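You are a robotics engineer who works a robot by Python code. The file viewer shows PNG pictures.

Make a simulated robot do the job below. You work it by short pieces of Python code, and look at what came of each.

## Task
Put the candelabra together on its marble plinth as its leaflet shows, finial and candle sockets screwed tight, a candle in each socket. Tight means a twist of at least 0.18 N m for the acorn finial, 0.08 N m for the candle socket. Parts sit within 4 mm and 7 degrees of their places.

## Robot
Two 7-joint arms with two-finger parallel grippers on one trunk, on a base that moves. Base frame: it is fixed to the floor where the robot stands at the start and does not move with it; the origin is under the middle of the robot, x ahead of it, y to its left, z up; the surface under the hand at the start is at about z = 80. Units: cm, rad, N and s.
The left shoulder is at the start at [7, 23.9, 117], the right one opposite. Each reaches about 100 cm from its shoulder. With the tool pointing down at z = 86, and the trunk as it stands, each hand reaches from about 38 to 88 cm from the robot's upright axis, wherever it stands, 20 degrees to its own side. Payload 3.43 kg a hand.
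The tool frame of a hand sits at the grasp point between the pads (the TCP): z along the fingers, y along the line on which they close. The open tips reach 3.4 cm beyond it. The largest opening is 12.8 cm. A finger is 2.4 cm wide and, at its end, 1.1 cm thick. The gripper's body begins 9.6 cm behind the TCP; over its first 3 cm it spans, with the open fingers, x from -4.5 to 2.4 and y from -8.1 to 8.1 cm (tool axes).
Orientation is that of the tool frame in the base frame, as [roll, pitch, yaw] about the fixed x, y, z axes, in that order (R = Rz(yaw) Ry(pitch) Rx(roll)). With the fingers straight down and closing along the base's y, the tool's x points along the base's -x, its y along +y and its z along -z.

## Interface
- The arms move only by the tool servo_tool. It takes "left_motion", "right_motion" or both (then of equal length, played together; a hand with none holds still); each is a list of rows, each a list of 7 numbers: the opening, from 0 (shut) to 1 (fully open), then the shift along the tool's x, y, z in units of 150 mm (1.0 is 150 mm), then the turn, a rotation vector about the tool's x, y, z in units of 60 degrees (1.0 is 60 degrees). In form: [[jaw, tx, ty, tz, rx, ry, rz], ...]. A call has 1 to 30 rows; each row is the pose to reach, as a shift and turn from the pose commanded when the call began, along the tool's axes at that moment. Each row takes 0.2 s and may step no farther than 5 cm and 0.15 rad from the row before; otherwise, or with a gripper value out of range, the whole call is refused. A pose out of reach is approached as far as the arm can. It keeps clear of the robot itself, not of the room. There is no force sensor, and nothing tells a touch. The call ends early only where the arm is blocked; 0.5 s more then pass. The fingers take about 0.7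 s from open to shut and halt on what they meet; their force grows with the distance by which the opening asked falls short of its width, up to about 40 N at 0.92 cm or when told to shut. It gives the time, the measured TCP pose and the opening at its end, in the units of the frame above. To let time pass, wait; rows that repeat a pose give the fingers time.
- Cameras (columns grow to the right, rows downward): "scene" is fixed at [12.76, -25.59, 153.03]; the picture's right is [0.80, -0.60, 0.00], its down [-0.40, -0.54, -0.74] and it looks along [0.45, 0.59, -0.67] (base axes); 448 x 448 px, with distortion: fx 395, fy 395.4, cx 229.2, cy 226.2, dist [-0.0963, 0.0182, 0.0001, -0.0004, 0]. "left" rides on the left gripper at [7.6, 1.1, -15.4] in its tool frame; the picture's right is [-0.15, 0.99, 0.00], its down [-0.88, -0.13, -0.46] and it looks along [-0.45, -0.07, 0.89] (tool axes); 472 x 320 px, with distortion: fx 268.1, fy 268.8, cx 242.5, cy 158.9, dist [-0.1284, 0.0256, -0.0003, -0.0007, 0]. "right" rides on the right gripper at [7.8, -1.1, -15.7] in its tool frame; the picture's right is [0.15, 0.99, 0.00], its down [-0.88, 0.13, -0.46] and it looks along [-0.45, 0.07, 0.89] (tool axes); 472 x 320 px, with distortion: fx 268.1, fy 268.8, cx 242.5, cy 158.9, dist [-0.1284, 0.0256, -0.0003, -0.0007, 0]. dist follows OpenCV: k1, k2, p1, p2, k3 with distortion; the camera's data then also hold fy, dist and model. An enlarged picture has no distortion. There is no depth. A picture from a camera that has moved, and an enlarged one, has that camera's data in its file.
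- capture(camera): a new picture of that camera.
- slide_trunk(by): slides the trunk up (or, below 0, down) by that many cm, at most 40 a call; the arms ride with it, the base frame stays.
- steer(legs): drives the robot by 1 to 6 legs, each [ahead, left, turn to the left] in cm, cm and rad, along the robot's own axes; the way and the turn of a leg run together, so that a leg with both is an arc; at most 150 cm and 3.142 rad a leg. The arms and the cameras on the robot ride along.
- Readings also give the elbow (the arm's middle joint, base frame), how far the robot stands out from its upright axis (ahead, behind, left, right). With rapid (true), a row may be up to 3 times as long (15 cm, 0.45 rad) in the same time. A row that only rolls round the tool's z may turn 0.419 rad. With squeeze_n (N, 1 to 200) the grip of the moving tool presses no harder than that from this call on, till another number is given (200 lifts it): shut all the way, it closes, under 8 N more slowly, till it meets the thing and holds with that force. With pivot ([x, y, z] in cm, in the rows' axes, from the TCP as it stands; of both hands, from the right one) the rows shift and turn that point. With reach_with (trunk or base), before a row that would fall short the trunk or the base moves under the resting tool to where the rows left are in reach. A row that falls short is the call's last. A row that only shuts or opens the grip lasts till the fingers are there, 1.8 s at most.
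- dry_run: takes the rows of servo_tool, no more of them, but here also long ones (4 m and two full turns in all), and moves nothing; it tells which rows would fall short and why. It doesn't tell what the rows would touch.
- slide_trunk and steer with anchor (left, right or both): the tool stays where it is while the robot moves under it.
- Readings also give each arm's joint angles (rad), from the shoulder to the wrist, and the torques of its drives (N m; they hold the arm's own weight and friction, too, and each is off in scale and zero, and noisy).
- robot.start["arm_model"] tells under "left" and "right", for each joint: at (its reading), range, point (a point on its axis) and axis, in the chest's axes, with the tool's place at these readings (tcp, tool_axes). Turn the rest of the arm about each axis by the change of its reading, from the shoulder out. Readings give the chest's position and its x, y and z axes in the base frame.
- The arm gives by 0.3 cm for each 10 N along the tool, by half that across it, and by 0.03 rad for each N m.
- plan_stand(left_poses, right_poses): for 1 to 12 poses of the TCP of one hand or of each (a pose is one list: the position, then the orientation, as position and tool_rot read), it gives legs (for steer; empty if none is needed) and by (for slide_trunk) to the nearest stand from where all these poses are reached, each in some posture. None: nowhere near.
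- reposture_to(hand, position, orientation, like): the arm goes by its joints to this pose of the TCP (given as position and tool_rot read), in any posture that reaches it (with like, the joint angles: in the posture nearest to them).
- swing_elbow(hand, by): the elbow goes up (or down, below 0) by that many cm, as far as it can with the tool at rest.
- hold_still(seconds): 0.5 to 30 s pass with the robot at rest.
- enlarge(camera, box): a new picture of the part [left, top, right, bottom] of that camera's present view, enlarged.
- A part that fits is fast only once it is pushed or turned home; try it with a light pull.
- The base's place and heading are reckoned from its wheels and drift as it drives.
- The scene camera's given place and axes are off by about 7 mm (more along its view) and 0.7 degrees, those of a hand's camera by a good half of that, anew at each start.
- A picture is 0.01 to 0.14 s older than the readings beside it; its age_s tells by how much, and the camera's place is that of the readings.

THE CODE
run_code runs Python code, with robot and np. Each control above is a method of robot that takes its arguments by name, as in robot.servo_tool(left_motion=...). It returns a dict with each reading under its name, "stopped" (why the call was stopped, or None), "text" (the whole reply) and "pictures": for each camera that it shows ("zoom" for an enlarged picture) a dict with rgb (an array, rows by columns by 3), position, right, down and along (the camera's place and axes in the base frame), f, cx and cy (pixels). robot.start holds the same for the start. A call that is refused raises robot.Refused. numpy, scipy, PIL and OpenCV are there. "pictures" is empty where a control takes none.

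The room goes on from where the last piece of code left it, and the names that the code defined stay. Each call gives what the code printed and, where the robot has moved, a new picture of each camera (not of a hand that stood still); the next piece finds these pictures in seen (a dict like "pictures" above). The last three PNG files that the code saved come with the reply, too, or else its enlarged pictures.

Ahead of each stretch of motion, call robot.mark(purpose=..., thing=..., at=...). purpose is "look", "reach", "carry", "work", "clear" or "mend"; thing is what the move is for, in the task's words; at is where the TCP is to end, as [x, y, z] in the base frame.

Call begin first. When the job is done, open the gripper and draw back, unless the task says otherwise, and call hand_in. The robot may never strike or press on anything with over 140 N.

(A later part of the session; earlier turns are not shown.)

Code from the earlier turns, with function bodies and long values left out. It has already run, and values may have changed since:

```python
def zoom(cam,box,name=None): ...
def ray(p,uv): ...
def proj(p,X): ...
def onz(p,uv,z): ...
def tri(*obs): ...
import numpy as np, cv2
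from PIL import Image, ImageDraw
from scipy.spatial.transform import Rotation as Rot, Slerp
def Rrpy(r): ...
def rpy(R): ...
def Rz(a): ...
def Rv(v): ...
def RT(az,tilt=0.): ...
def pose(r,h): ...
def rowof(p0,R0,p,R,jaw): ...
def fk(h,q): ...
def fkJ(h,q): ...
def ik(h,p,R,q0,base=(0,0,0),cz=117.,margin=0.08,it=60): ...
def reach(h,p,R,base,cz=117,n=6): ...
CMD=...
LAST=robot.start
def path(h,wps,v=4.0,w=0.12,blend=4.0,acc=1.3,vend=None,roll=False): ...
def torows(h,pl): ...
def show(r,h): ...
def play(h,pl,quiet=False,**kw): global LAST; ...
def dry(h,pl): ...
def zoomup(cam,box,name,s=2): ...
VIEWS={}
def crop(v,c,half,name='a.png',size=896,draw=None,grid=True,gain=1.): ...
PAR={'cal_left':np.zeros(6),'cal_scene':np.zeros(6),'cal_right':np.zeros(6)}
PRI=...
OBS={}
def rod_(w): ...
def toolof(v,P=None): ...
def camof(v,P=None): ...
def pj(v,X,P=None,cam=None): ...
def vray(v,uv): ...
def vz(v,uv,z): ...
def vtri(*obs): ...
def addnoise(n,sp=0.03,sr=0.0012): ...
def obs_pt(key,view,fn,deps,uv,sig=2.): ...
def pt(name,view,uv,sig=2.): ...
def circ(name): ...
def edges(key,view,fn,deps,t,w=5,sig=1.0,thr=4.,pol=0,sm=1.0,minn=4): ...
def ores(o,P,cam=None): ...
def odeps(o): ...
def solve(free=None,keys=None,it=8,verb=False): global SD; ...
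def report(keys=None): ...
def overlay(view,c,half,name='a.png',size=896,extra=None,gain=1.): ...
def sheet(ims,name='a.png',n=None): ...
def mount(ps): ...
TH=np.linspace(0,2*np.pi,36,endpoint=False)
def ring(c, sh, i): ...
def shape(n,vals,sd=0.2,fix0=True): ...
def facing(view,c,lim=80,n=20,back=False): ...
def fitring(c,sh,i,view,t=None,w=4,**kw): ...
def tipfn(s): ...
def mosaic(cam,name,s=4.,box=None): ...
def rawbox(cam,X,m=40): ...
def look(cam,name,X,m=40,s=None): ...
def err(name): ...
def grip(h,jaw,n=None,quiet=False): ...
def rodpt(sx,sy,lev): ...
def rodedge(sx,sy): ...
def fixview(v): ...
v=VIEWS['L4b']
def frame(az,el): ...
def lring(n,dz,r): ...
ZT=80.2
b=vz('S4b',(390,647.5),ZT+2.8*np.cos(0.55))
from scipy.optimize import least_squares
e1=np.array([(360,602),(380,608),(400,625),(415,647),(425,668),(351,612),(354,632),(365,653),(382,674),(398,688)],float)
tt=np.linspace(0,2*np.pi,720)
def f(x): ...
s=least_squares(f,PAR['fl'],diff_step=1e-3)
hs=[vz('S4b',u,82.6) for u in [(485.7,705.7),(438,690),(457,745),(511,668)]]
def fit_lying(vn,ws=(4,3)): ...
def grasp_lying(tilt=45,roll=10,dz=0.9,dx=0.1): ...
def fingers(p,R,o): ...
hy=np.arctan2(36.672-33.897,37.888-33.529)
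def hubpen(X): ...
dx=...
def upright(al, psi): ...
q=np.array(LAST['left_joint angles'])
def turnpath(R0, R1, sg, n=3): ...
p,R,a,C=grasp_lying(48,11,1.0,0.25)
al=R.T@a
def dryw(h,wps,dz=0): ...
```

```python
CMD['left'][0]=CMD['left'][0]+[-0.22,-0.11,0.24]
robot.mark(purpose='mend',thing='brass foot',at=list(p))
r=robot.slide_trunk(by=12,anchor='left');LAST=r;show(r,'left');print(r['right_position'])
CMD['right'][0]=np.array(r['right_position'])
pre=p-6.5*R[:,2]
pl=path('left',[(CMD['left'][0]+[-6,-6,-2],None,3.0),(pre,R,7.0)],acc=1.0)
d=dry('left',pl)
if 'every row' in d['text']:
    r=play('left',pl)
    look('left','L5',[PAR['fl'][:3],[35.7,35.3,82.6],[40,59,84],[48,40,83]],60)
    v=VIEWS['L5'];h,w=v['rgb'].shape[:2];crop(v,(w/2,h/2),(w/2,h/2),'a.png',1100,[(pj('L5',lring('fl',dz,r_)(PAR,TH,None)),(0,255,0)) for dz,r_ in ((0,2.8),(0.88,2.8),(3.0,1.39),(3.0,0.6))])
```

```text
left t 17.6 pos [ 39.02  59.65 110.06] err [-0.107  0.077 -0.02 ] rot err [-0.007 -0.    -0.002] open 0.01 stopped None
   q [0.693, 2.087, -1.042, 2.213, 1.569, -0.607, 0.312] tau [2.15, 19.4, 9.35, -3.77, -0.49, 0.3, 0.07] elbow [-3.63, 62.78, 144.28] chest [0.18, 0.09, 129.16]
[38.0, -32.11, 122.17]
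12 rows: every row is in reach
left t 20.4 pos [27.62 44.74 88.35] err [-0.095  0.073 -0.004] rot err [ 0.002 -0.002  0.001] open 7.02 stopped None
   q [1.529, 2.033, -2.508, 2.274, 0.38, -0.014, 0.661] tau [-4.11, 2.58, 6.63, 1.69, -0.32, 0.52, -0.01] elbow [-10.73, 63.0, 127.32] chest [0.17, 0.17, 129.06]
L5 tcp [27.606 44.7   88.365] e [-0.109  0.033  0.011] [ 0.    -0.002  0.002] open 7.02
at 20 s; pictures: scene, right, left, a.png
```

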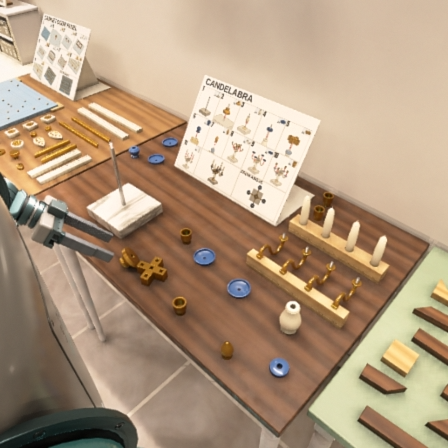

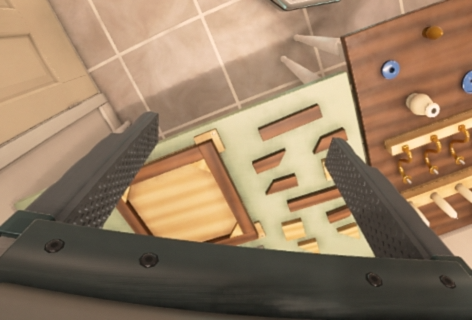

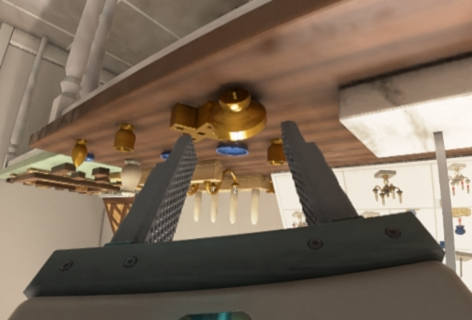

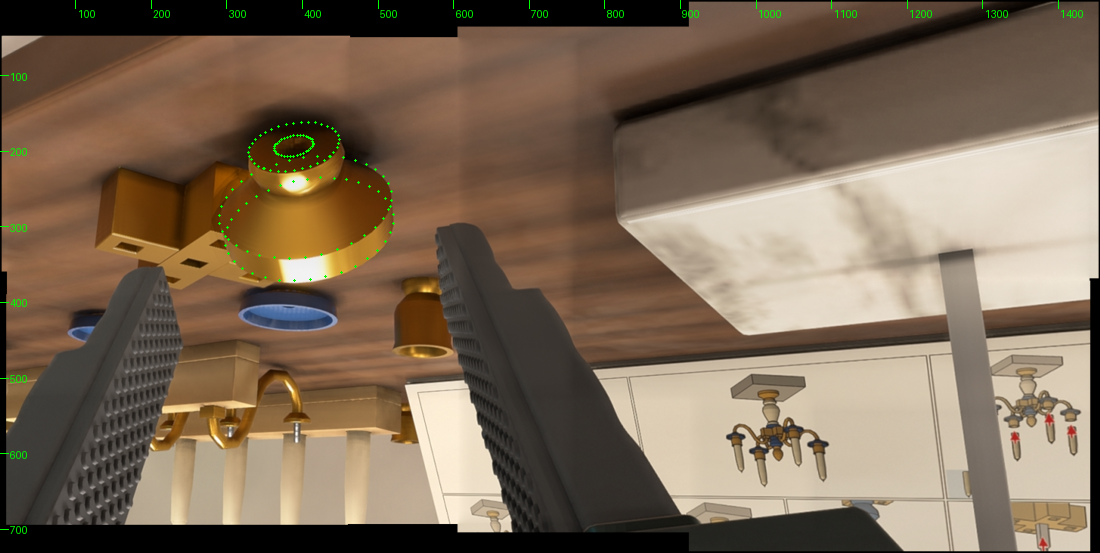

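```python
for w in (4,3):
    p_,_=camof('L5');Fm=frame(*PAR['fl'][3:]);d=Fm.T@(p_-PAR['fl'][:3]);a0=np.arctan2(d[1],d[0])
    edges('fl0','L5',lring('fl',0,2.8),['fl'],a0+np.radians(np.linspace(-70,70,18)),w=w)
    edges('fl1','L5',lring('fl',0.88,2.8),['fl'],a0+np.radians(np.linspace(-80,80,18)),w=w)
    edges('fl3','L5',lring('fl',3.0,0.6),['fl'],TH,w=w,thr=2)
    solve(['fl'])
print(PAR['fl']);report([k for k in OBS if k[0][:2]=='fl'])
p,R,a,C=grasp_lying(48,11,1.0,0.25);al=R.T@a
X=fingers(p,R,6.2);print(p,'minz',X[:,2].min(),'hub',hubpen(X))
print(np.array([[2.4,8.1,-9.6],[2.4,-8.1,-9.6],[10.5,1,-14],[10.5,4,-17]])@R.T+p)
e=np.array([-0.08,0.03,0.0])
r=play('left',path('left',[(p-e,R,6.2)],v=1.6,acc=0.6))
look('left','L6',[PAR['fl'][:3]],65);look('scene','S6',PAR['fl'][:3],25)
dr=lambda vn:[(pj(vn,lring('fl',dz,r_)(PAR,TH,None)),(0,255,0)) for dz,r_ in ((0,2.8),(0.88,2.8))]
sheet([crop('L6',pj('L6',PAR['fl'][:3])[0],250,None,550,dr('L6'),gain=1.3),crop('S6',pj('S6',PAR['fl'][:3])[0],130,None,550,dr('S6'),gain=1.3)])
```

```text
[33.789 41.294 82.62   2.87  -0.549]
fl0/S4b n31 0.38; fl1/S4b n17 0.57; fl0/L5 n17 0.44; fl1/L5 n17 0.99; fl3/L5 n35 0.97
[32.005 42.26  84.14 ] minz 80.3991225127091 hub -0.06209670024484648
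[[27.006 53.59  87.328]
 [21.192 38.701 89.965]
 [16.201 49.739 85.379]
 [15.303 53.615 86.853]]
left t 26.7 pos [31.88 42.22 83.99] err [-0.205 -0.01  -0.15 ] rot err [-0.001  0.003  0.005] open 6.26 stopped None
   q [0.956, 1.639, -2.189, 2.215, -1.218, -0.426, 2.409] tau [2.49, 14.2, 5.17, 1.29, -0.51, -0.64, 0.02] elbow [5.72, 66.89, 127.72] chest [0.3, 0.04, 128.99]
L6 tcp [31.862 42.186 84.025] e [-0.223 -0.044 -0.115] [-0.002  0.004  0.005] open 6.26
at 27 s; pictures: scene, left, a.png
```

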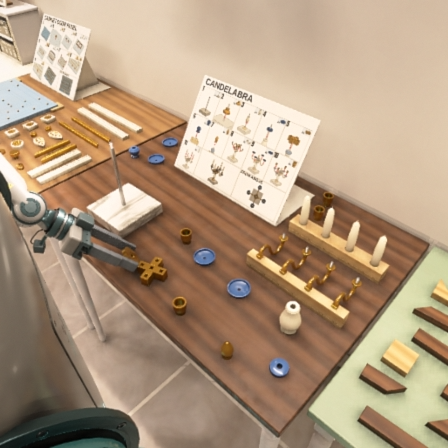

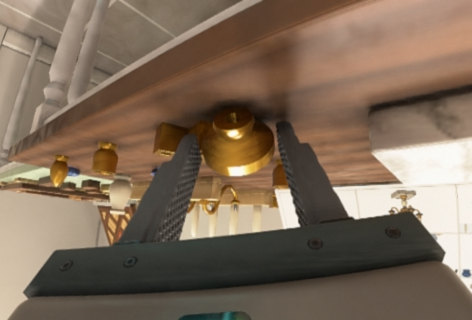

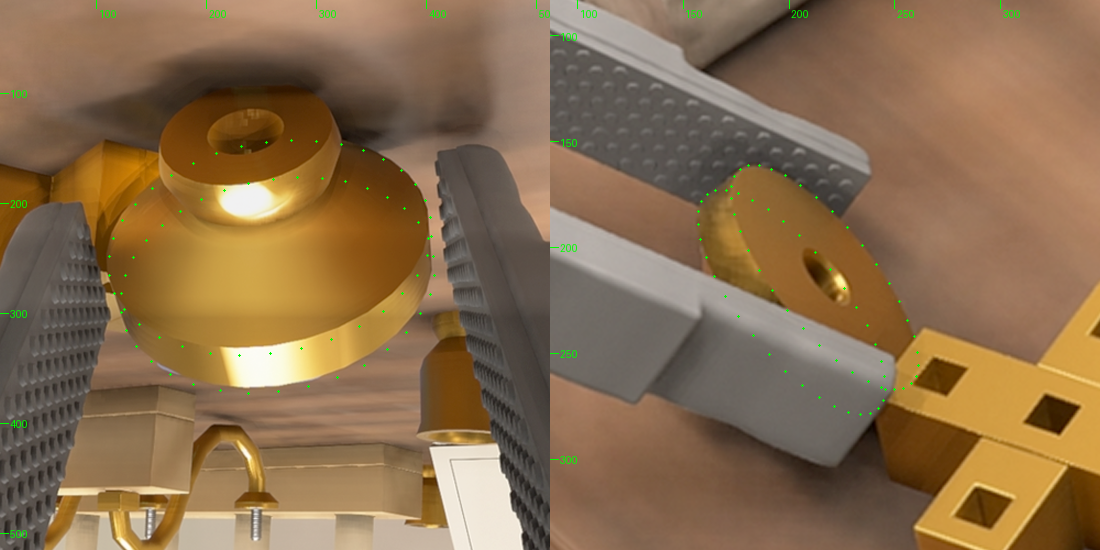

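```python
def hring(n,dz,r):
    # ring of a thing held in the tool: PAR[n]=(x,y,z, tilt about tool x, about tool y), HB[n] = nominal frame in tool axes
    def f(P,t,v):
        tp,tR=toolof(v,P);F=HB[n]@rod_([P[n][3],P[n][4],0]) if len(P[n])==5 else HB[n]@rod_(P[n][3:6])
        rr=r if np.isscalar(r) else P[r[0]][r[1]];zz=dz if np.isscalar(dz) else P[dz[0]][dz[1]]
        return (P[n][:3]+np.stack([rr*np.cos(t),rr*np.sin(t),0*t+zz],1)@F.T)@tR.T+tp
    return f
HB={}
def hframe(n):
    return HB[n]@(rod_([PAR[n][3],PAR[n][4],0]) if len(PAR[n])==5 else rod_(PAR[n][3:6]))
def hinit(n,vn,c,F,sd=(.5,.5,.5,.2,.2)):
    tp,tR=toolof(VIEWS[vn]);PAR[n]=np.r_[tR.T@(c-tp),np.zeros(len(sd)-3)];HB[n]=tR.T@F;PRI[n]=(PAR[n].copy(),np.array(sd))
def hcopy(n,m):
    PAR[n]=PAR[m].copy();HB[n]=HB[m];PRI[n]=(PAR[n].copy(),PRI[m][1])
def hfacing(n,vn,lim,k=20,back=False):
    tp,tR=toolof(VIEWS[vn]);d=hframe(n).T@(tR.T@(camof(vn)[0]-tp)-PAR[n][:3])
    return np.arctan2(d[1],d[0])+(np.pi if back else 0)+np.radians(np.linspace(-lim,lim,k))
def hworld(n,vn):
    tp,tR=toolof(VIEWS[vn]);return tp+tR@PAR[n][:3],tR@hframe(n)
def fit_foot(n,vn,ws=(10,5,3)):
    for w in ws:
        edges(n+'0',vn,hring(n,0,2.79),[n],hfacing(n,vn,65),w=w)
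        edges(n+'1',vn,hring(n,0.85,2.79),[n],hfacing(n,vn,70),w=w)
        edges(n+'2',vn,hring(n,2.95,0.605),[n],TH,w=w,thr=2)
        edges(n+'3',vn,hring(n,2.95,1.395),[n],TH,w=w,thr=2)
        solve([n])
    report([k for k in OBS if k[0].startswith(n)])
hinit('hf6','L6',PAR['fl'][:3],frame(*PAR['fl'][3:]));fit_foot('hf6','L6')
print('rim centre in tool',PAR['hf6'][:3]+0.43*hframe('hf6')[:,2],'axis',hframe('hf6')[:,2],hworld('hf6','L6')[0])
overlay('L6',hworld('hf6','L6')[0],200,'a.png',600)
```

```text
hf60/L6 n20 1.02; hf61/L6 n17 1.23; hf62/L6 n36 0.91; hf63/L6 n36 0.32
rim centre in tool [0.206 0.065 2.348] axis [ 0.963  0.002 -0.271] [33.643 41.306 82.55 ]
at 27 s; pictures: a.png
```

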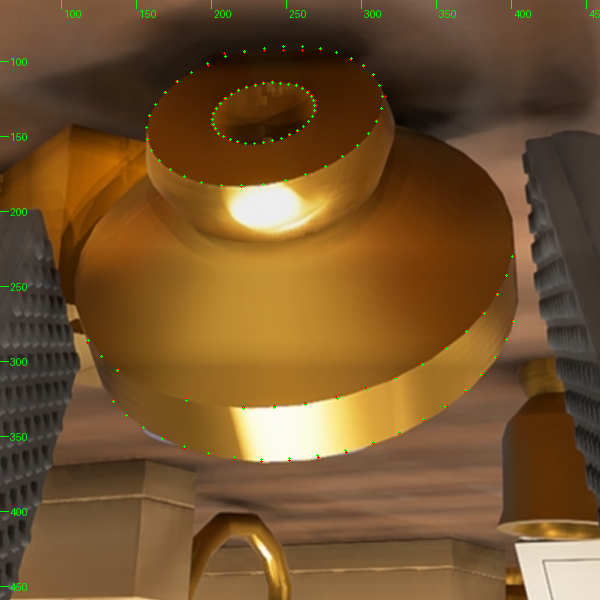

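```python
r=grip('left',0,40)
c0=CMD['left'][0].copy()
r=play('left',path('left',[(c0+[-0.3,0.8,2.5],None,None,1.2),(c0+[-0.5,3,9],None,None,2.2)],acc=0.6))
X=PAR['hf6'][:3]@pose(r,'left')[1].T+pose(r,'left')[0]
look('left','L7',[X],65)
hcopy('hf7','hf6');fit_foot('hf7','L7')
print('rim centre in tool',PAR['hf7'][:3]+0.43*hframe('hf7')[:,2],'axis',hframe('hf7')[:,2],hworld('hf7','L7')[0])
overlay('L7',hworld('hf7','L7')[0],220,'a.png',600)
```

```text
left t 27.7 pos [31.86 42.18 83.98] err [-0.225 -0.05  -0.16 ] rot err [-0.001  0.005  0.005] open 5.47 stopped None
   q [0.955, 1.637, -2.187, 2.217, -1.208, -0.426, 2.4] tau [3.29, 14.4, 5.54, 2.12, -0.69, -0.76, 0.0] elbow [5.72, 66.89, 127.72] chest [0.28, 0.06, 128.99]
left t 30.0 pos [31.52 45.09 93.06] err [-0.065 -0.14  -0.08 ] rot err [0.005 0.002 0.006] open 0.0 stopped None
   q [1.005, 1.911, -2.0, 2.334, -1.192, -0.134, 2.421] tau [-0.44, 14.23, 6.29, 1.25, -0.49, -0.73, 0.06] elbow [-3.23, 65.3, 133.97] chest [0.26, 0.04, 128.99]
L7 tcp [31.414 45.089 93.06 ] e [-0.171 -0.141 -0.08 ] [0.004 0.003 0.005] open 0.0
hf72/L7 n21 1.14; hf73/L7 n17 0.71
rim centre in tool [ 0.18  -0.024  2.264] axis [ 0.975  0.026 -0.22 ] [33.114 44.162 91.692]
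at 30 s; pictures: scene, left, a.png
```

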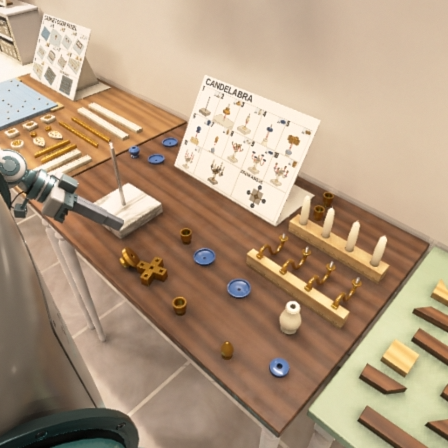

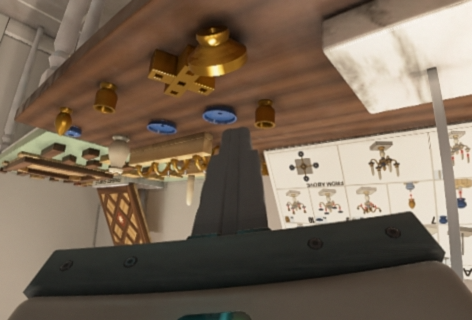

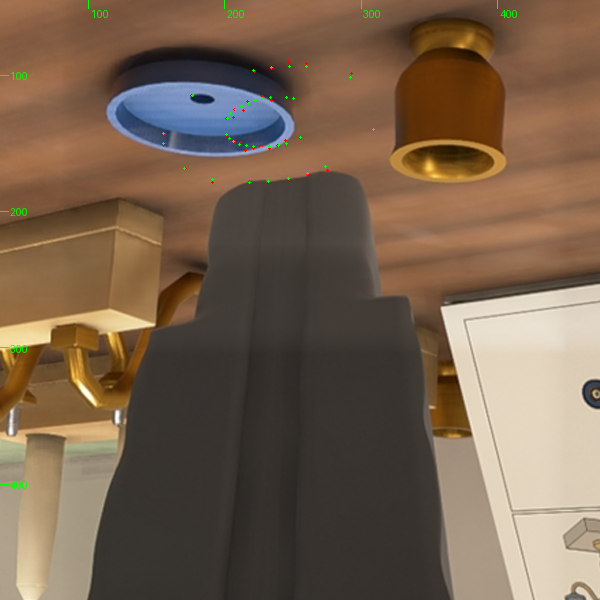

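```python
for k in [k for k in OBS if k[0].startswith('hf7')]:del OBS[k]
look('scene','S7',PAR['fl'][:3],25);look('left','L7',[PAR['fl'][:3]],60)
sheet([crop('L7',pj('L7',PAR['fl'][:3])[0],200,None,550,dr('L7'),gain=1.3),crop('S7',pj('S7',PAR['fl'][:3])[0]+[30,0],130,None,550,dr('S7')+[(pj('S7',np.array(hs)),(255,0,0))],gain=1.3)])
print(LAST['text'])
```

```text
L7 tcp [31.414 45.089 93.06 ] e [-0.171 -0.141 -0.08 ] [0.004 0.003 0.005] open 0.0
time: 30.0
left_position: [31.52, 45.09, 93.06]
left_tool_rot: [-2.904, 0.828, 2.952]
left_opening: 0.0
left_joint angles: [1.005, 1.911, -2.0, 2.334, -1.192, -0.134, 2.421]
left_joint torques: [-0.44, 14.23, 6.29, 1.25, -0.49, -0.73, 0.06]
left_elbow: [-3.23, 65.3, 133.97]
right_position: [38.0, -32.09, 122.21]
right_tool_rot: [3.14, -0.001, 2.789]
right_opening: 12.8
right_joint angles: [1.838, 1.161, -1.286, 2.365, -1.105, 1.85, -1.504]
right_joint torques: [13.16, -4.68, 9.16, -3.63, 0.04, -0.01, 0.17]
right_elbow: [25.83, -61.85, 135.11]
left joints allow a turn about the tool's z of: [5.76, -3.316]
trunk travel left (down, up): [-77.0, 17.0]
robot x, y, heading: [0.18, 0.09, 0.001]
stands out: [42.8, 29.9, 73.0, 69.2]
chest position: [0.26, 0.04, 128.99]
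chest axes: [[1.0, 0.0, -0.0017], [0.0, 1.0, -0.0005], [0.0017, 0.0005, 1.0]]
at 30 s; pictures: a.png
```

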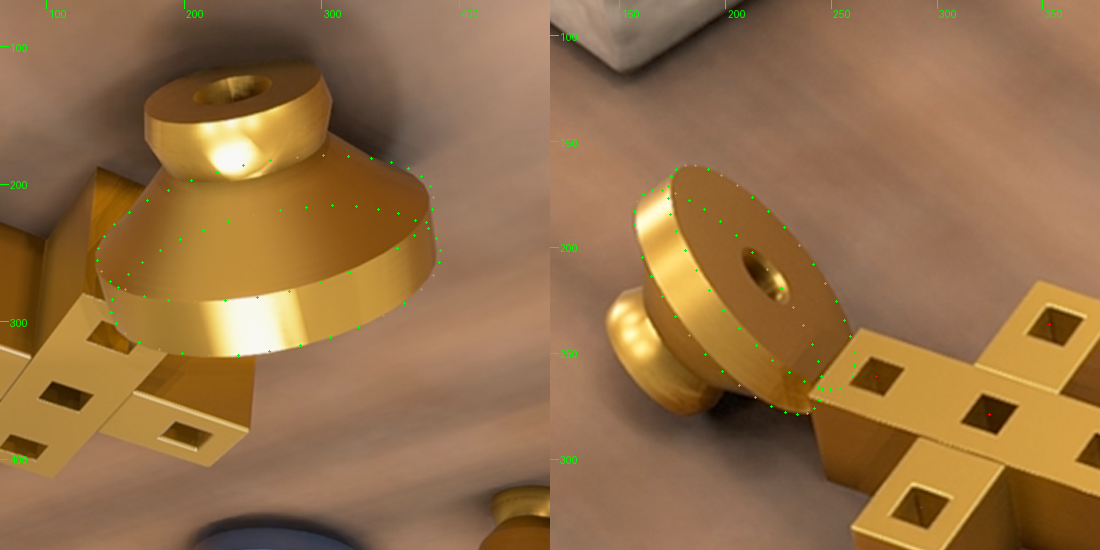

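```python
def patch(vn,X,half,f=2212.):
    v=VIEWS[vn];u=pj(v,X)[0];k=f/v['f']*3
    M=np.array([[k,0,half*3-k*u[0]],[0,k,half*3-k*u[1]]]);return cv2.warpAffine(v['rgb'],M,(half*6,half*6),flags=cv2.INTER_CUBIC)
ps=[patch(n,PAR['fl'][:3],70) for n in ('S4b','S6','S7')]
sheet([Image.fromarray(x) for x in ps]+[Image.fromarray(np.clip(3*abs(ps[i].astype(int)-ps[j]),0,255).astype(np.uint8)) for i,j in ((0,1),(1,2),(0,2))],'a.png',3)
print(torows('left',path('left',[(CMD['left'][0]+[-0.3,0.8,2.5],None,None,1.2)],acc=0.6)))
```

```text
[[0.0, np.float64(-0.0082646067232619), np.float64(0.0011792332930885797), np.float64(-0.011391511971343716), np.float64(-1.980121078761239e-17), np.float64(9.664900516516044e-17), np.float64(-2.4200879277057402e-17)], [0.0, np.float64(-0.0330583570808191), np.float64(0.004716923211214569), np.float64(-0.045565951659763265), np.float64(-1.980121078761239e-17), np.float64(9.664900516516044e-17), np.float64(-2.4200879277057402e-17)], [0.0, np.float64(-0.07001105537583087), np.float64(0.009989509500926379), np.float64(-0.0964996644299382), np.float64(-1.980121078761239e-17), np.float64(9.664900516516044e-17), np.float64(-2.4200879277057402e-17)], [0.0, np.float64(-0.09480480573338806), np.float64(0.013527199419052371), np.float64(-0.13067410411835773), np.float64(-1.980121078761239e-17), np.float64(9.664900516516044e-17), np.float64(-2.4200879277057402e-17)], [0.0, np.float64(-0.10306941245664997), np.float64(0.014706432712140947), np.float64(-0.14206561608970145), np.float64(-1.980121078761239e-17), np.float64(9.664900516516044e-17), np.float64(-2.4200879277057402e-17)]]
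at 30 s; pictures: a.png
```

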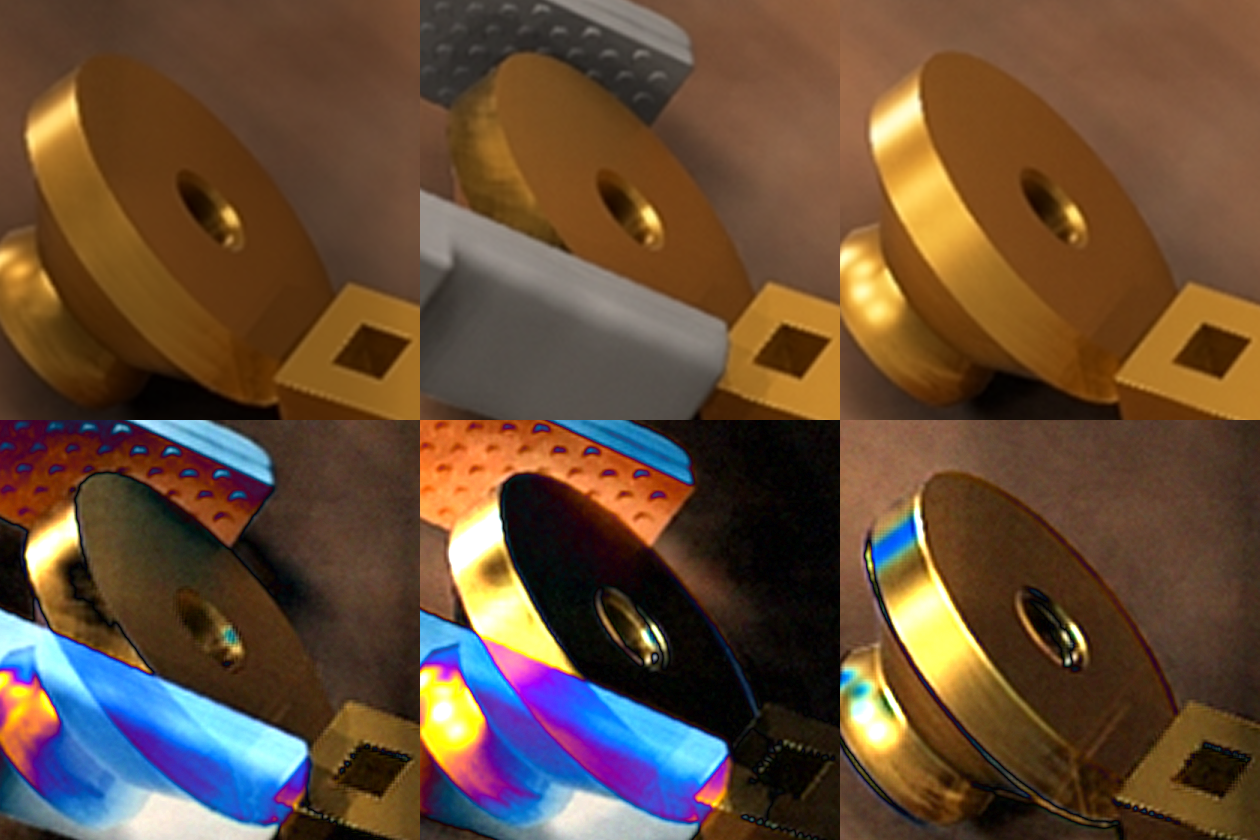

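```python
for k in [k for k in OBS if k[0].startswith('fl')]:del OBS[k]
PRI['fl']=(PAR['fl'].copy(),np.array([.3,.3,.06,.1,.02]))
fit_lying('S7')
for w in (4,3):
    p_,_=camof('L7');Fm=frame(*PAR['fl'][3:]);d=Fm.T@(p_-PAR['fl'][:3]);a0=np.arctan2(d[1],d[0])
    edges('fl0','L7',lring('fl',0,2.8),['fl'],a0+np.radians(np.linspace(-70,70,18)),w=w)
    edges('fl1','L7',lring('fl',0.85,2.8),['fl'],a0+np.radians(np.linspace(-80,80,18)),w=w)
    solve(['fl'])
print(PAR['fl'])
p,R,a,C=grasp_lying(48,3,1.6,0.1)
X=fingers(p,R,6.3);print(p,'minz',X[:,2].min(),'hub',hubpen(X))
e1=np.cross(R[:,1],[0,0,1.]);e1/=np.linalg.norm(e1);up=np.cross(e1,R[:,1]);print(e1,up)
e=np.array([-0.18,-0.04,-0.08])
pl=path('left',[(p-e-3*e1+4.5*up,R,6.6,2.5),(p-e-1.8*e1+0.4*up,R,6.4,1.5),(p-e,R,6.3,0.8)],acc=0.6,blend=1.2)
d=dry('left',pl)
robot.mark(purpose='mend',thing='brass foot',at=list(p))
r=play('left',pl,squeeze_n=200)
look('left','L8',[PAR['fl'][:3]],65);look('scene','S8',PAR['fl'][:3],25)
hinit('hf8','L8',PAR['fl'][:3],frame(*PAR['fl'][3:]));fit_foot('hf8','L8')
print('rim centre in tool',PAR['hf8'][:3]+0.43*hframe('hf8')[:,2],'axis',hframe('hf8')[:,2],hworld('hf8','L8')[0])
sheet([overlay('L8',hworld('hf8','L8')[0],250,None,550,gain=1.3),crop('S8',pj('S8',PAR['fl'][:3])[0],130,None,550,dr('S8'),gain=1.3)])
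```

```text
[33.833 41.249 82.613  2.893 -0.559]
[32.256 41.745 83.651] minz 80.34139651779418 hub 0.6311256601716906
[ 0.962 -0.273  0.   ] [0.012 0.043 0.999]
11 rows: every row is in reach
left t 32.7 pos [32.42 41.73 83.82] err [-0.016 -0.055  0.089] rot err [-0.008 -0.003 -0.003] open 6.37 stopped None
   q [0.768, 1.581, -2.054, 2.288, -0.937, -0.656, 2.098] tau [2.69, 15.59, 3.99, 1.39, -0.62, -0.57, 0.0] elbow [7.6, 67.0, 126.0] chest [0.25, 0.02, 128.99]
L8 tcp [32.371 41.779 83.846] e [-0.064 -0.006  0.115] [-0.01  -0.001 -0.003] open 6.37
hf80/L8 n20 1.02; hf81/L8 n17 1.48; hf82/L8 n36 0.98; hf83/L8 n36 0.51
rim centre in tool [ 0.339 -0.01   1.792] axis [ 0.961  0.017 -0.274] [33.767 41.293 82.633]
at 33 s; pictures: scene, left, a.png
```

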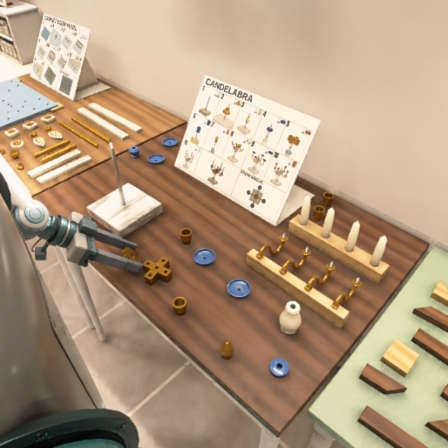

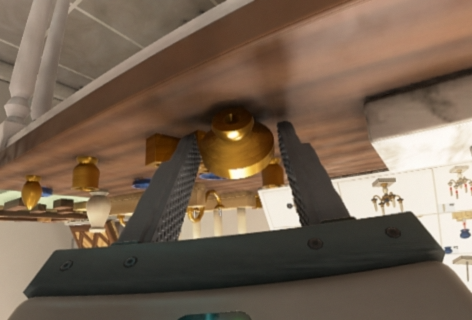

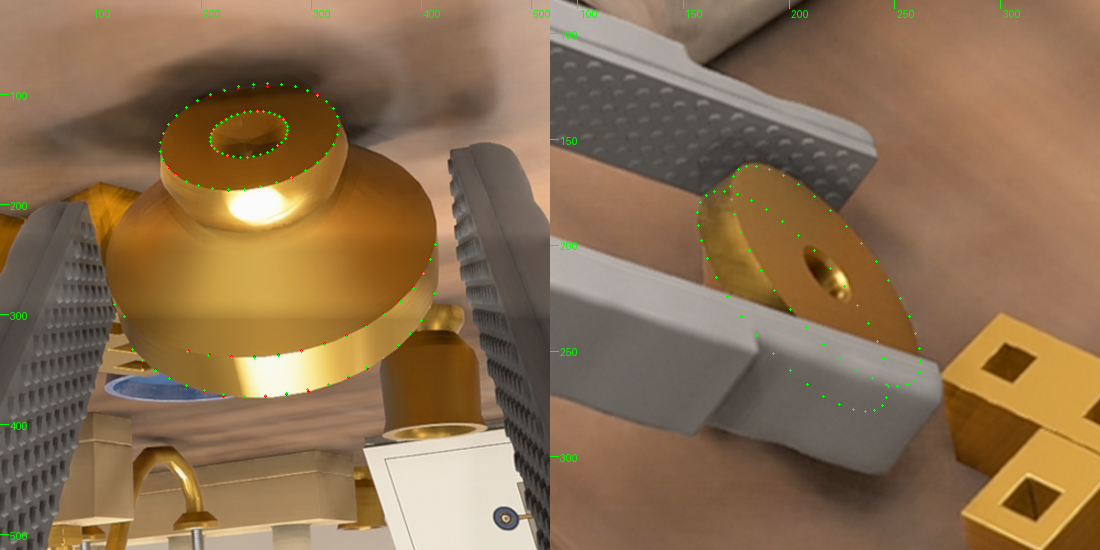

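```python
r=grip('left',0,200)
look('left','L9',[PAR['fl'][:3]],65)
hcopy('hf9','hf8');fit_foot('hf9','L9')
print('rim centre in tool',PAR['hf9'][:3]+0.43*hframe('hf9')[:,2],'axis',hframe('hf9')[:,2],hworld('hf9','L9')[0])
look('scene','S9',PAR['fl'][:3],25)
sheet([overlay('L9',hworld('hf9','L9')[0],220,None,600,gain=1.5),crop('S9',pj('S9',PAR['fl'][:3])[0],130,None,600,gain=1.3)])
```

```text
left t 34.0 pos [32.47 41.71 83.87] err [ 0.034 -0.075  0.139] rot err [0.002 0.002 0.003] open 5.13 stopped None
   q [0.768, 1.578, -2.049, 2.297, -0.904, -0.667, 2.066] tau [3.33, 16.77, 4.34, 2.02, -0.44, -0.21, 0.07] elbow [7.66, 66.8, 126.08] chest [0.26, 0.02, 128.99]
L9 tcp [32.394 41.769 83.811] e [-0.042 -0.016  0.08 ] [0.002 0.003 0.003] open 5.13
hf90/L9 n20 1.42; hf91/L9 n19 1.19; hf92/L9 n36 0.92; hf93/L9 n36 0.36
rim centre in tool [0.338 0.003 1.749] axis [ 0.963  0.008 -0.268] [33.759 41.332 82.617]
at 34 s; pictures: scene, left, a.png
```

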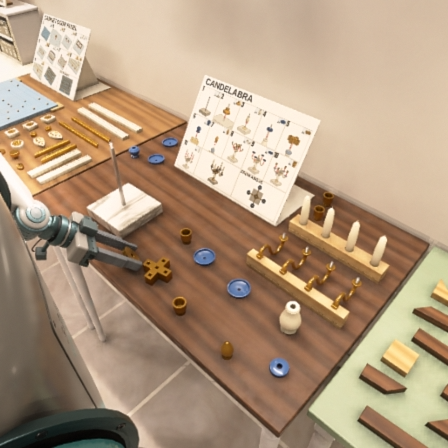

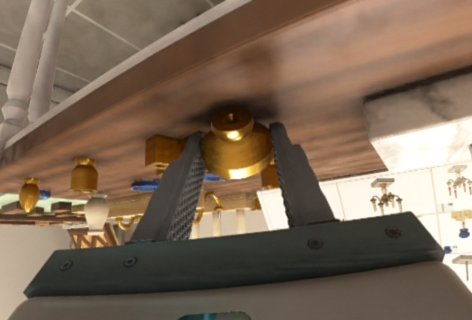

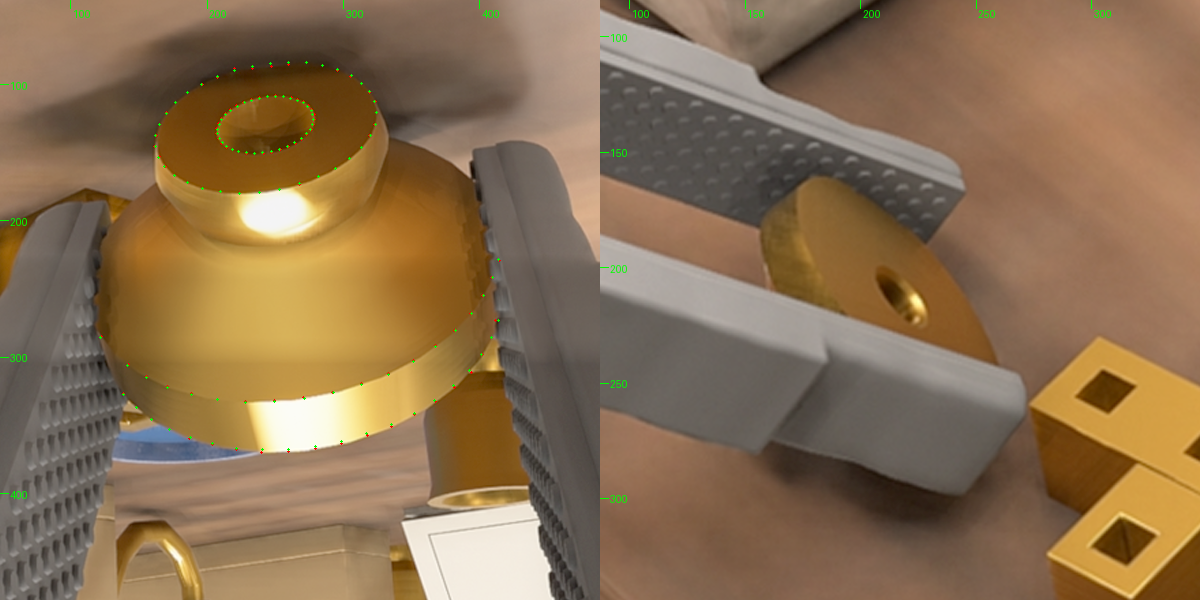

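```python
c0=CMD['left'][0].copy()
r=play('left',path('left',[(c0+[0,0.2,2.5],None,None,1.0)],acc=0.4))
X=PAR['hf9'][:3]@pose(r,'left')[1].T+pose(r,'left')[0]
look('left','L10',[X],65)
hcopy('hf10','hf9');fit_foot('hf10','L10')
print('rim centre in tool',PAR['hf10'][:3]+0.43*hframe('hf10')[:,2],'axis',hframe('hf10')[:,2],hworld('hf10','L10')[0])
overlay('L10',hworld('hf10','L10')[0],220,'a.png',600)
```

```text
left t 35.6 pos [32.43 41.99 86.29] err [-0.006  0.005  0.059] rot err [-0.    -0.001  0.002] open 5.13 stopped None
   q [0.778, 1.641, -2.021, 2.346, -0.873, -0.627, 2.03] tau [3.75, 17.75, 5.99, 3.39, -1.23, -0.85, 0.07] elbow [5.75, 66.99, 128.08] chest [0.3, 0.06, 128.99]
L10 tcp [32.354 41.958 86.242] e [-0.082 -0.027  0.011] [-0.001 -0.     0.003] open 5.13
hf100/L10 n20 0.99; hf101/L10 n15 1.32; hf102/L10 n36 0.55; hf103/L10 n36 0.22
rim centre in tool [0.339 0.007 1.736] axis [ 0.964  0.007 -0.267] [33.715 41.525 85.062]
at 36 s; pictures: scene, left, a.png
```

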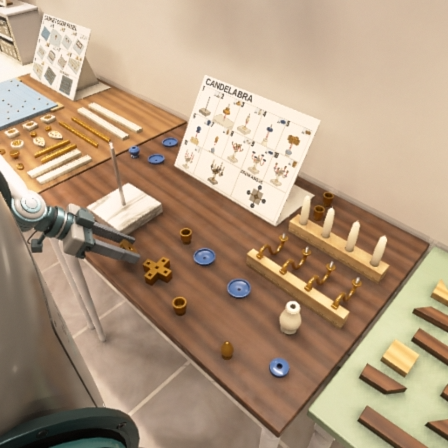

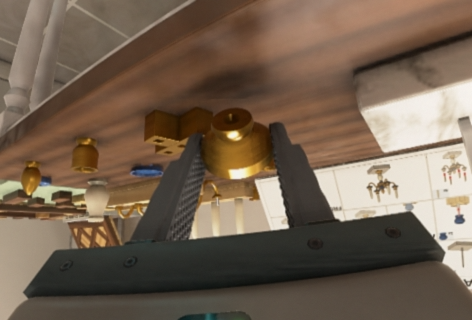

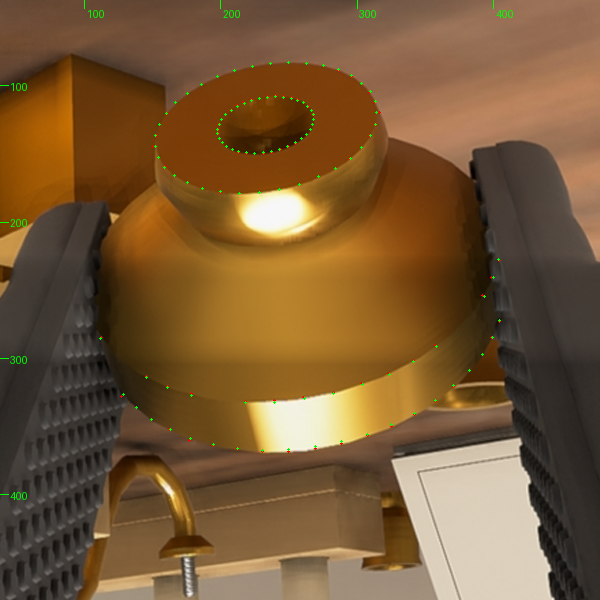

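```python
al=hframe('hf10')[:,2];hb=PAR['hf10'][:3].copy()
Rf=upright(al,-25);R0=CMD['left'][1];Rs,ro=turnpath(R0,Rf,-1,4)
tip=PAR['rod'][:3]+[0,0,PAR['rodS'][2]];print(tip,ro)
b0=CMD['left'][0]+R0@hb
bs=[b0+[0.8,1,4],b0+[1.5,3,8],b0+[2.5,6,13],np.array([38,52.5,103.5])]
w=[(b-Rk@hb,Rk,None) for b,Rk in zip(bs,Rs)]+[(tip+[0,-1,3.4]-Rf@hb,Rf,None,2.5),(tip+[0,0,1.1]-Rf@hb,Rf,None,1.2)]
pl=path('left',w,w=0.135,acc=0.9,blend=2.5)
d=dry('left',pl);print(len(pl))
print(max(Rot.from_matrix(a[1].T@b[1]).magnitude() for a,b in zip(pl,pl[1:])))
if 'every row' in d['text']:
    robot.mark(purpose='carry',thing='brass foot',at=list(PAR['rod'][:3]-Rf@hb))
    r=play('left',pl)
    look('left','L11',[tip+[0,0,4],tip-[0,0,10]],60);look('scene','S11',[tip+[0,0,4],tip-[0,0,6]],25)
    hcopy('hf11','hf10');fit_foot('hf11','L11')
    print(PAR['hf11'],PAR['hf10']);c,F=hworld('hf11','L11');print(c-tip,F[:,2])
    ex=lambda vn:[(pj(vn,rodedge(sx,sy)(PAR,np.arange(5,18.1,0.5),None)),(0,255,255)) for sx,sy in ((-1,1),(1,-1),(-1,-1))]
    sheet([overlay('L11',c-[0,0,1],270,None,550,ex('L11')),crop('S11',pj('S11',tip+[0,0,1])[0],110,None,550,[(pj('S11',hring('hf11',dz,r_)(PAR,TH,VIEWS['L11'])),(0,255,0)) for dz,r_ in ((0.85,2.79),(2.95,1.395))]+ex('S11'),gain=1.2)])
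```

```text
[ 40.331  59.569 103.425] -3.029792141070437
30 rows: left hand would fall short: row 25, 26, 27, 28, 29, 30 (row 25: joint 7 at its end (1 is at the shoulder); short by 1.8 cm and 0.017 rad; another posture of the arm reaches the last pose; with reach_with the robot looks for a place from which the rows are in reach)
32
0.13189110394859518
at 36 s; pictures: scene
```

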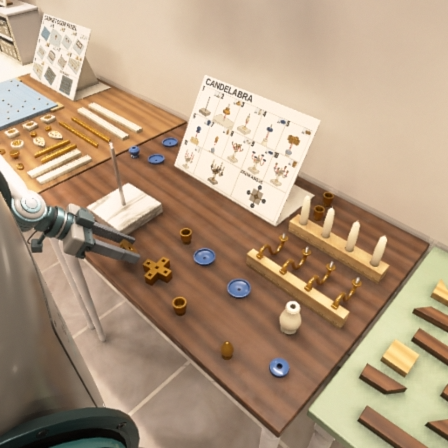

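```python
def plan_roll(psi,sg,late=False):
    Rf=upright(al,psi);Rs,ro=turnpath(R0,Rf,sg,4)
    w=[(b-Rk@hb,Rk,None) for b,Rk in zip(bs,Rs)]+[(tip+[0,-1,3.4]-Rf@hb,Rf,None,2.5),(tip+[0,0,1.1]-Rf@hb,Rf,None,1.2)]
    return w,Rf
for psi in (10,0,-8,-15,-20,-30,-40,-55):
    for sg in (-1,1):
        w,Rf=plan_roll(psi,sg)
        pl=path('left',w,w=0.135,acc=0.9,blend=2.5)
        pl=[pl[int(round(i))] for i in np.linspace(0,len(pl)-1,24)]
        pl+=[(pl[-1][0]-[0,0,z],Rf,0) for z in (4,8,12,16,19.5)]
        print(psi,sg,end=' ');dry('left',pl)
```

```text
10 -1 29 rows: left hand would fall short: row 9, 10, 11, 12, 13, 14, 15, 16, 17, 18, 19, 20, 21, 22 (row 9: joint 3, 7 at its end (1 is at the shoulder); short by 0.5 cm and 0.14 rad; another posture of the arm reaches the last pose; with reach_with the robot looks for a place from which the rows are in reach)
10 1 29 rows: left hand would fall short: row 14, 15, 16, 17, 18, 19 (row 14: joint 4 at its end (1 is at the shoulder); short by 0.6 cm and 0.07 rad; another posture of the arm reaches the last pose; with reach_with the robot looks for a place from which the rows are in reach)
0 -1 29 rows: left hand would fall short: row 8, 9, 10, 11, 12, 13, 19 (row 8: joint 3, 7 at its end (1 is at the shoulder); short by 0.2 cm and 0.07 rad; another posture of the arm reaches the last pose; with reach_with the robot looks for a place from which the rows are in reach)
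0 1 29 rows: every row is in reach
-8 -1 29 rows: left hand would fall short: row 9, 10, 11 (row 9: joint 3, 7 at its end (1 is at the shoulder); short by 0.5 cm and 0.14 rad; another posture of the arm reaches the last pose; with reach_with the robot looks for a place from which the rows are in reach)
-8 1 29 rows: every row is in reach
-15 -1 29 rows: left hand would fall short: row 9, 20, 21, 22, 23, 24, 25, 26, 27, 28, 29 (row 9: joint 3, 7 at its end (1 is at the shoulder); short by 0.2 cm and 0.07 rad; another posture of the arm reaches the last pose; with reach_with the robot looks for a place from which the rows are in reach)
-15 1 29 rows: left hand would fall short: row 21, 22, 23, 24, 25, 26, 27, 28, 29 (row 21: joint 7 at its end (1 is at the shoulder); short by 2.9 cm and 0.017 rad; another posture of the arm reaches the last pose; with reach_with the robot looks for a place from which the rows are in reach)
-20 -1 29 rows: left hand would fall short: row 20, 21, 22, 23, 24, 25, 26, 27, 28, 29 (row 20: joint 7 at its end (1 is at the shoulder); short by 0.9 cm and 0.017 rad; another posture of the arm reaches the last pose; with reach_with the robot looks for a place from which the rows are in reach)
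-20 1 29 rows: left hand would fall short: row 21, 22, 23, 24, 25, 26, 27, 28, 29 (row 21: joint 7 at its end (1 is at the shoulder); short by 4.3 cm and 0.017 rad; another posture of the arm reaches the last pose; with reach_with the robot looks for a place from which the rows are in reach)
-30 -1 29 rows: left hand would fall short: row 20, 21, 22, 23, 24, 25, 26, 27, 28, 29 (row 20: joint 1, 7 at its end (1 is at the shoulder); short by 1.4 cm and 0.035 rad; another posture of the arm reaches the last pose; with reach_with the robot looks for a place from which the rows are in reach)
-30 1 29 rows: left hand would fall short: row 19, 20, 21, 22, 23, 24, 25, 26, 27, 28, 29 (row 19: joint 1, 7 at its end (1 is at the shoulder); short by 0.1 cm and 0.07 rad; another posture of the arm reaches the last pose; with reach_with the robot looks for a place from which the rows are in reach)
-40 -1 29 rows: left hand would fall short: row 20, 21, 22, 23, 24, 25, 26, 27, 28, 29 (row 20: joint 1, 7 at its end (1 is at the shoulder); short by 2.3 cm and 0.052 rad; another posture of the arm reaches the last pose; with reach_with the robot looks for a place from which the rows are in reach)
-40 1 29 rows: left hand would fall short: row 19, 20, 21, 22, 23, 24, 25, 26, 27, 28, 29 (row 19: joint 1, 7 at its end (1 is at the shoulder); short by 0.3 cm and 0.105 rad; another posture of the arm reaches the last pose; with reach_with the robot looks for a place from which the rows are in reach)
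-55 -1 29 rows: left hand would fall short: row 19, 20, 21, 22, 23, 24, 25, 26, 27, 28, 29 (row 19: joint 1, 7 at its end (1 is at the shoulder); short by 0.7 cm and 0.052 rad; another posture of the arm reaches the last pose; with reach_with the robot looks for a place from which the rows are in reach)
-55 1 29 rows: left hand would fall short: row 18, 19, 20, 21, 22, 23, 24, 25, 26, 27, 28, 29 (row 18: joint 1, 7 at its end (1 is at the shoulder); short by 0.2 cm and 0.367 rad; another posture of the arm reaches the last pose; with reach_with the robot looks for a place from which the rows are in reach)
at 36 s; pictures: scene
```

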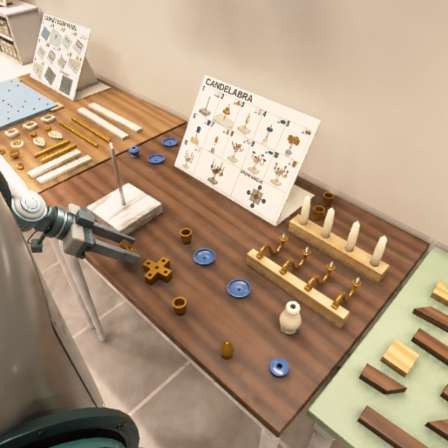

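```python
w,Rf=plan_roll(-4,1)
pl=path('left',w,w=0.142,acc=1.0,blend=2.5)
d=dry('left',pl);print(len(pl))
print(max(Rot.from_matrix(a[1].T@b[1]).magnitude() for a,b in zip(pl,pl[1:])))
ex=lambda vn:[(pj(vn,rodedge(sx,sy)(PAR,np.arange(5,18.1,0.5),None)),(0,255,255)) for sx,sy in ((-1,1),(1,-1),(-1,-1))]
if 'every row' in d['text']:
    robot.mark(purpose='carry',thing='brass foot',at=list(PAR['rod'][:3]-Rf@hb))
    r=play('left',pl)
    look('left','L11',[tip+[0,0,4],tip-[0,0,10]],60);look('scene','S11',[tip+[0,0,4],tip-[0,0,6]],25)
    hcopy('hf11','hf10');fit_foot('hf11','L11')
    print(PAR['hf11'],PAR['hf10']);c,F=hworld('hf11','L11');print(c-tip,F[:,2])
    sheet([overlay('L11',c-[0,0,1],270,None,550,ex('L11')),crop('S11',pj('S11',tip+[0,0,1])[0],110,None,550,[(pj('S11',hring('hf11',dz,r_)(PAR,TH,VIEWS['L11'])),(0,255,0)) for dz,r_ in ((0.85,2.79),(2.95,1.395))]+ex('S11'),gain=1.2)])
```

```text
30 rows: every row is in reach
31
0.13802271194218907
left t 42.7 pos [ 38.51  59.73 105.23] err [-0.062  0.034  0.139] rot err [-0.003 -0.     0.004] open 5.13 stopped None
   q [0.677, 1.984, -1.702, 2.176, -1.504, -0.742, -0.229] tau [0.79, 21.55, 8.29, -1.21, -0.53, -2.24, -0.01] elbow [-2.04, 64.63, 140.01] chest [0.17, 0.24, 128.95]
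L11 tcp [ 38.463  59.705 105.164] e [-0.109  0.009  0.073] [-0.003 -0.002  0.004] open 5.13
hf110/L11 n20 1.03; hf111/L11 n20 0.97; hf112/L11 n36 0.11; hf113/L11 n36 0.25
[-0.077 -0.002  1.879  0.007 -0.005] [-0.076  0.004  1.851  0.013 -0.004]
[-0.08   0.019  1.167] [-0.007  0.003  1.   ]
at 43 s; pictures: scene, left, a.png
```

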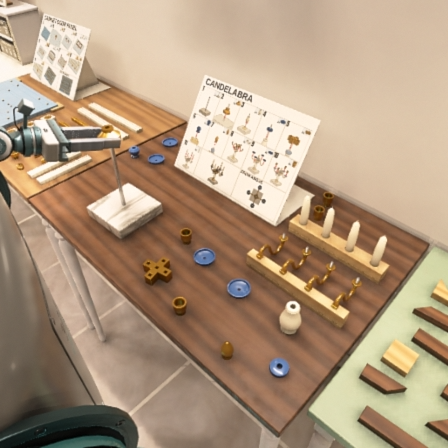

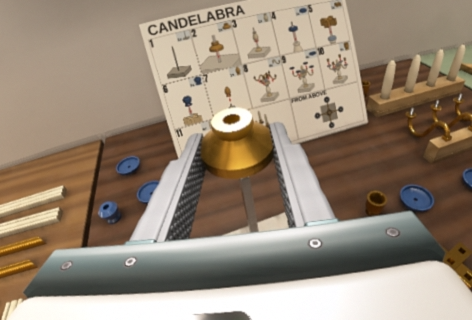

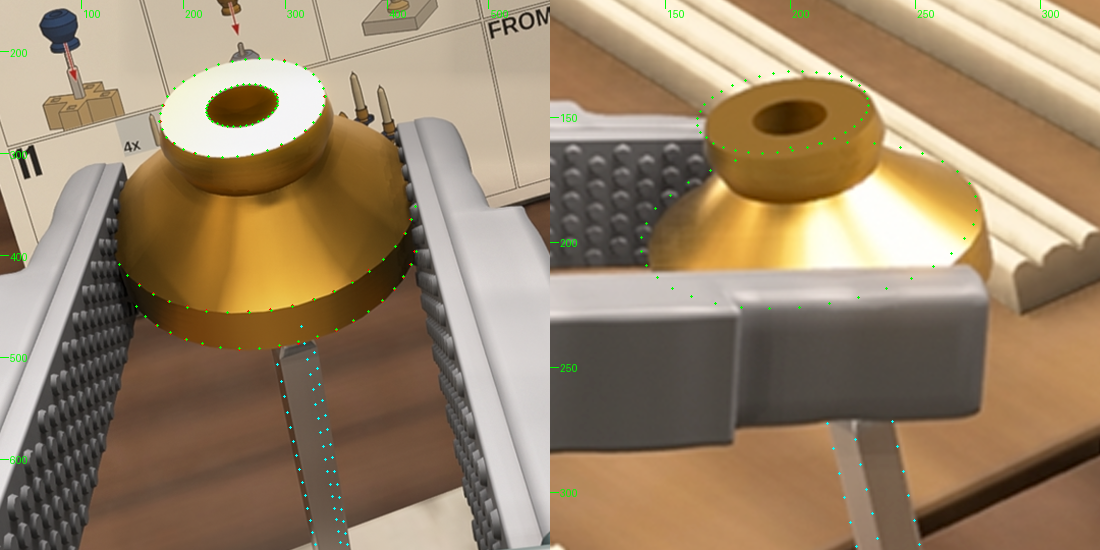

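```python
def via(fn,vn):
    return lambda P,t,v:fn(P,t,VIEWS[vn])
def rodsil(vn,z0,z1,w=6,n=25):
    p_,_=camof(vn);d=Rz(PAR['rod'][3]).T@(p_-PAR['rod'][:3]);cs=[(sx,sy) for sx in (-1,1) for sy in (-1,1)]
    cs.sort(key=lambda c:c[0]*(-d[1])+c[1]*d[0])
    for c in (cs[0],cs[-1]):
        edges('rode%d%d'%c,vn,rodedge(*c),['rod','rodS'],np.linspace(z0,z1,n),w=w)
for k in [k for k in OBS if k[0].startswith(('hf6','hf8','hf9','hf10','fl'))]:del OBS[k]
PAR['footH']=np.array([0.85,2.95]);PRI['footH']=(PAR['footH'].copy(),np.array([.1,.1]))
for w in (7,3):
    rodsil('L11',3,16.5,w)
    edges('hf112','S11',via(hring('hf11',2.95,0.605),'L11'),['hf11','n_L11'],TH,w=min(w,5))
    edges('hf113','S11',via(hring('hf11',2.95,1.395),'L11'),['hf11','n_L11'],facing('S11',tip,70,back=True),w=min(w,5))
    if w==7:
        PAR['tmp']=np.zeros(1);solve(['n_L11'])
    for c in ('pan2h',):pass
    solve()
report([k for k in OBS if k[1] in ('L11','S11')]);print(PAR['rod'],PAR['rodS'],PAR['cal_left'],PAR['cal_scene'],PAR['n_L11'],PAR['hf11'])
tip=PAR['rod'][:3]+[0,0,PAR['rodS'][2]];c,F=hworld('hf11','L11');print(c-tip,F[:,2])
sheet([overlay('L11',c-[0,0,3],270,None,550),overlay('S11',tip+[0,0,1],110,None,550,ex('S11'),gain=1.2)])
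```

```text
hf110/L11 n20 1.30; hf111/L11 n20 0.76; hf112/L11 n36 0.15; hf113/L11 n36 0.20; rode11/L11 n14 0.16; rode-1-1/L11 n11 0.17; hf112/S11 n36 0.10; hf113/S11 n20 0.21
[40.315 59.542 83.587  0.221] [ 0.394 18.083 19.878  0.3  ] [ 0.347 -0.316 -1.313 -0.001  0.001  0.001] [ 0.167 -0.475  0.392 -0.009 -0.002 -0.011] [ 0.077  0.031 -0.081 -0.     0.    -0.   ] [-0.11  -0.006  1.901  0.007 -0.004]
[0.025 0.078 1.007] [-0.008  0.004  1.   ]
at 43 s; pictures: a.png
```

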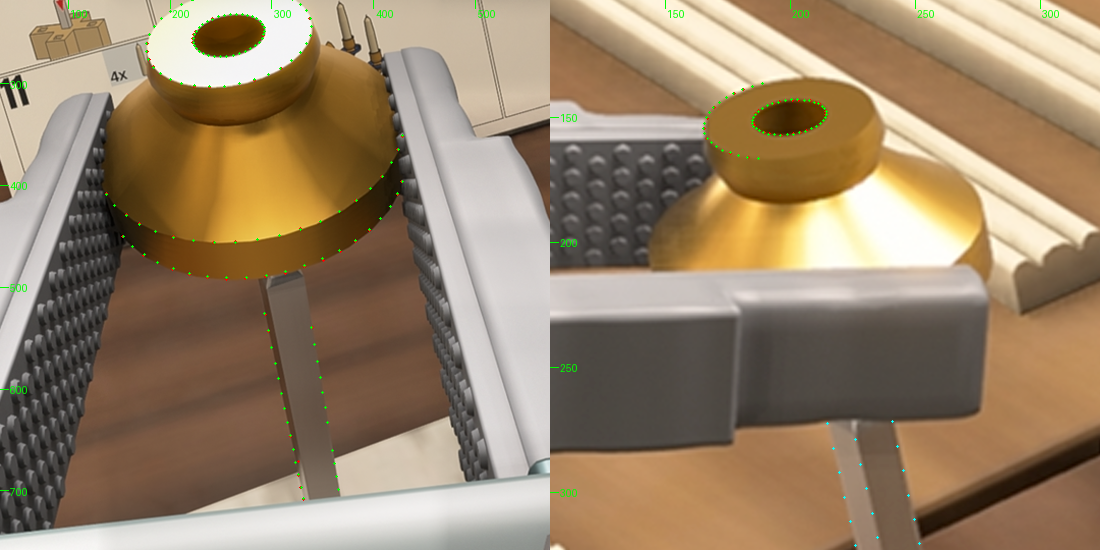

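```python
c0=CMD['left'][0].copy()
r=play('left',path('left',[(c0+[-0.02,-0.07,-0.8],None,None,0.7),(c0+[-0.02,-0.07,-4.0],None,None,0.7)],acc=0.4,blend=0.3))
look('left','L12',[tip+[0,0,2],tip-[0,0,10]],60);look('scene','S12',[tip+[0,0,2],tip-[0,0,19]],15)
hcopy('hf12','hf11');fit_foot('hf12','L12',(4,3));rodsil('L12',3,13,7);rodsil('S12',1,14,4);solve(['n_L12','hf12'])
report([k for k in OBS if k[1] in ('S12',)])
print(PAR['hf12'],PAR['n_L12']);c,F=hworld('hf12','L12');print(c-tip,F[:,2])
sheet([overlay('L12',c-[0,0,1],270,None,550),overlay('S12',tip-[0,0,3],130,None,550,gain=1.2)])
```

```text
left t 44.8 pos [ 38.54  59.71 101.13] err [-0.012  0.084  0.039] rot err [-0.004 -0.002  0.005] open 5.13 stopped None
   q [0.665, 1.894, -1.768, 2.122, -1.503, -0.819, -0.267] tau [1.33, 21.43, 6.61, -0.78, -0.74, -1.9, -0.02] elbow [-0.25, 65.61, 136.94] chest [0.19, 0.23, 128.95]
L12 tcp [ 38.453  59.678 101.094] e [-0.099  0.052  0.002] [-0.003 -0.002  0.004] open 5.13
hf120/L12 n20 1.04; hf121/L12 n20 0.95; hf122/L12 n36 0.12; hf123/L12 n35 0.19
rode-11/S12 n23 0.29; rode1-1/S12 n24 0.24
[-0.106 -0.007  1.888  0.007 -0.005] [-0.028  0.012 -0.    -0.     0.     0.   ]
[-0.101  0.035 -2.972] [-0.008  0.004  1.   ]
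at 45 s; pictures: scene, left, a.png
```

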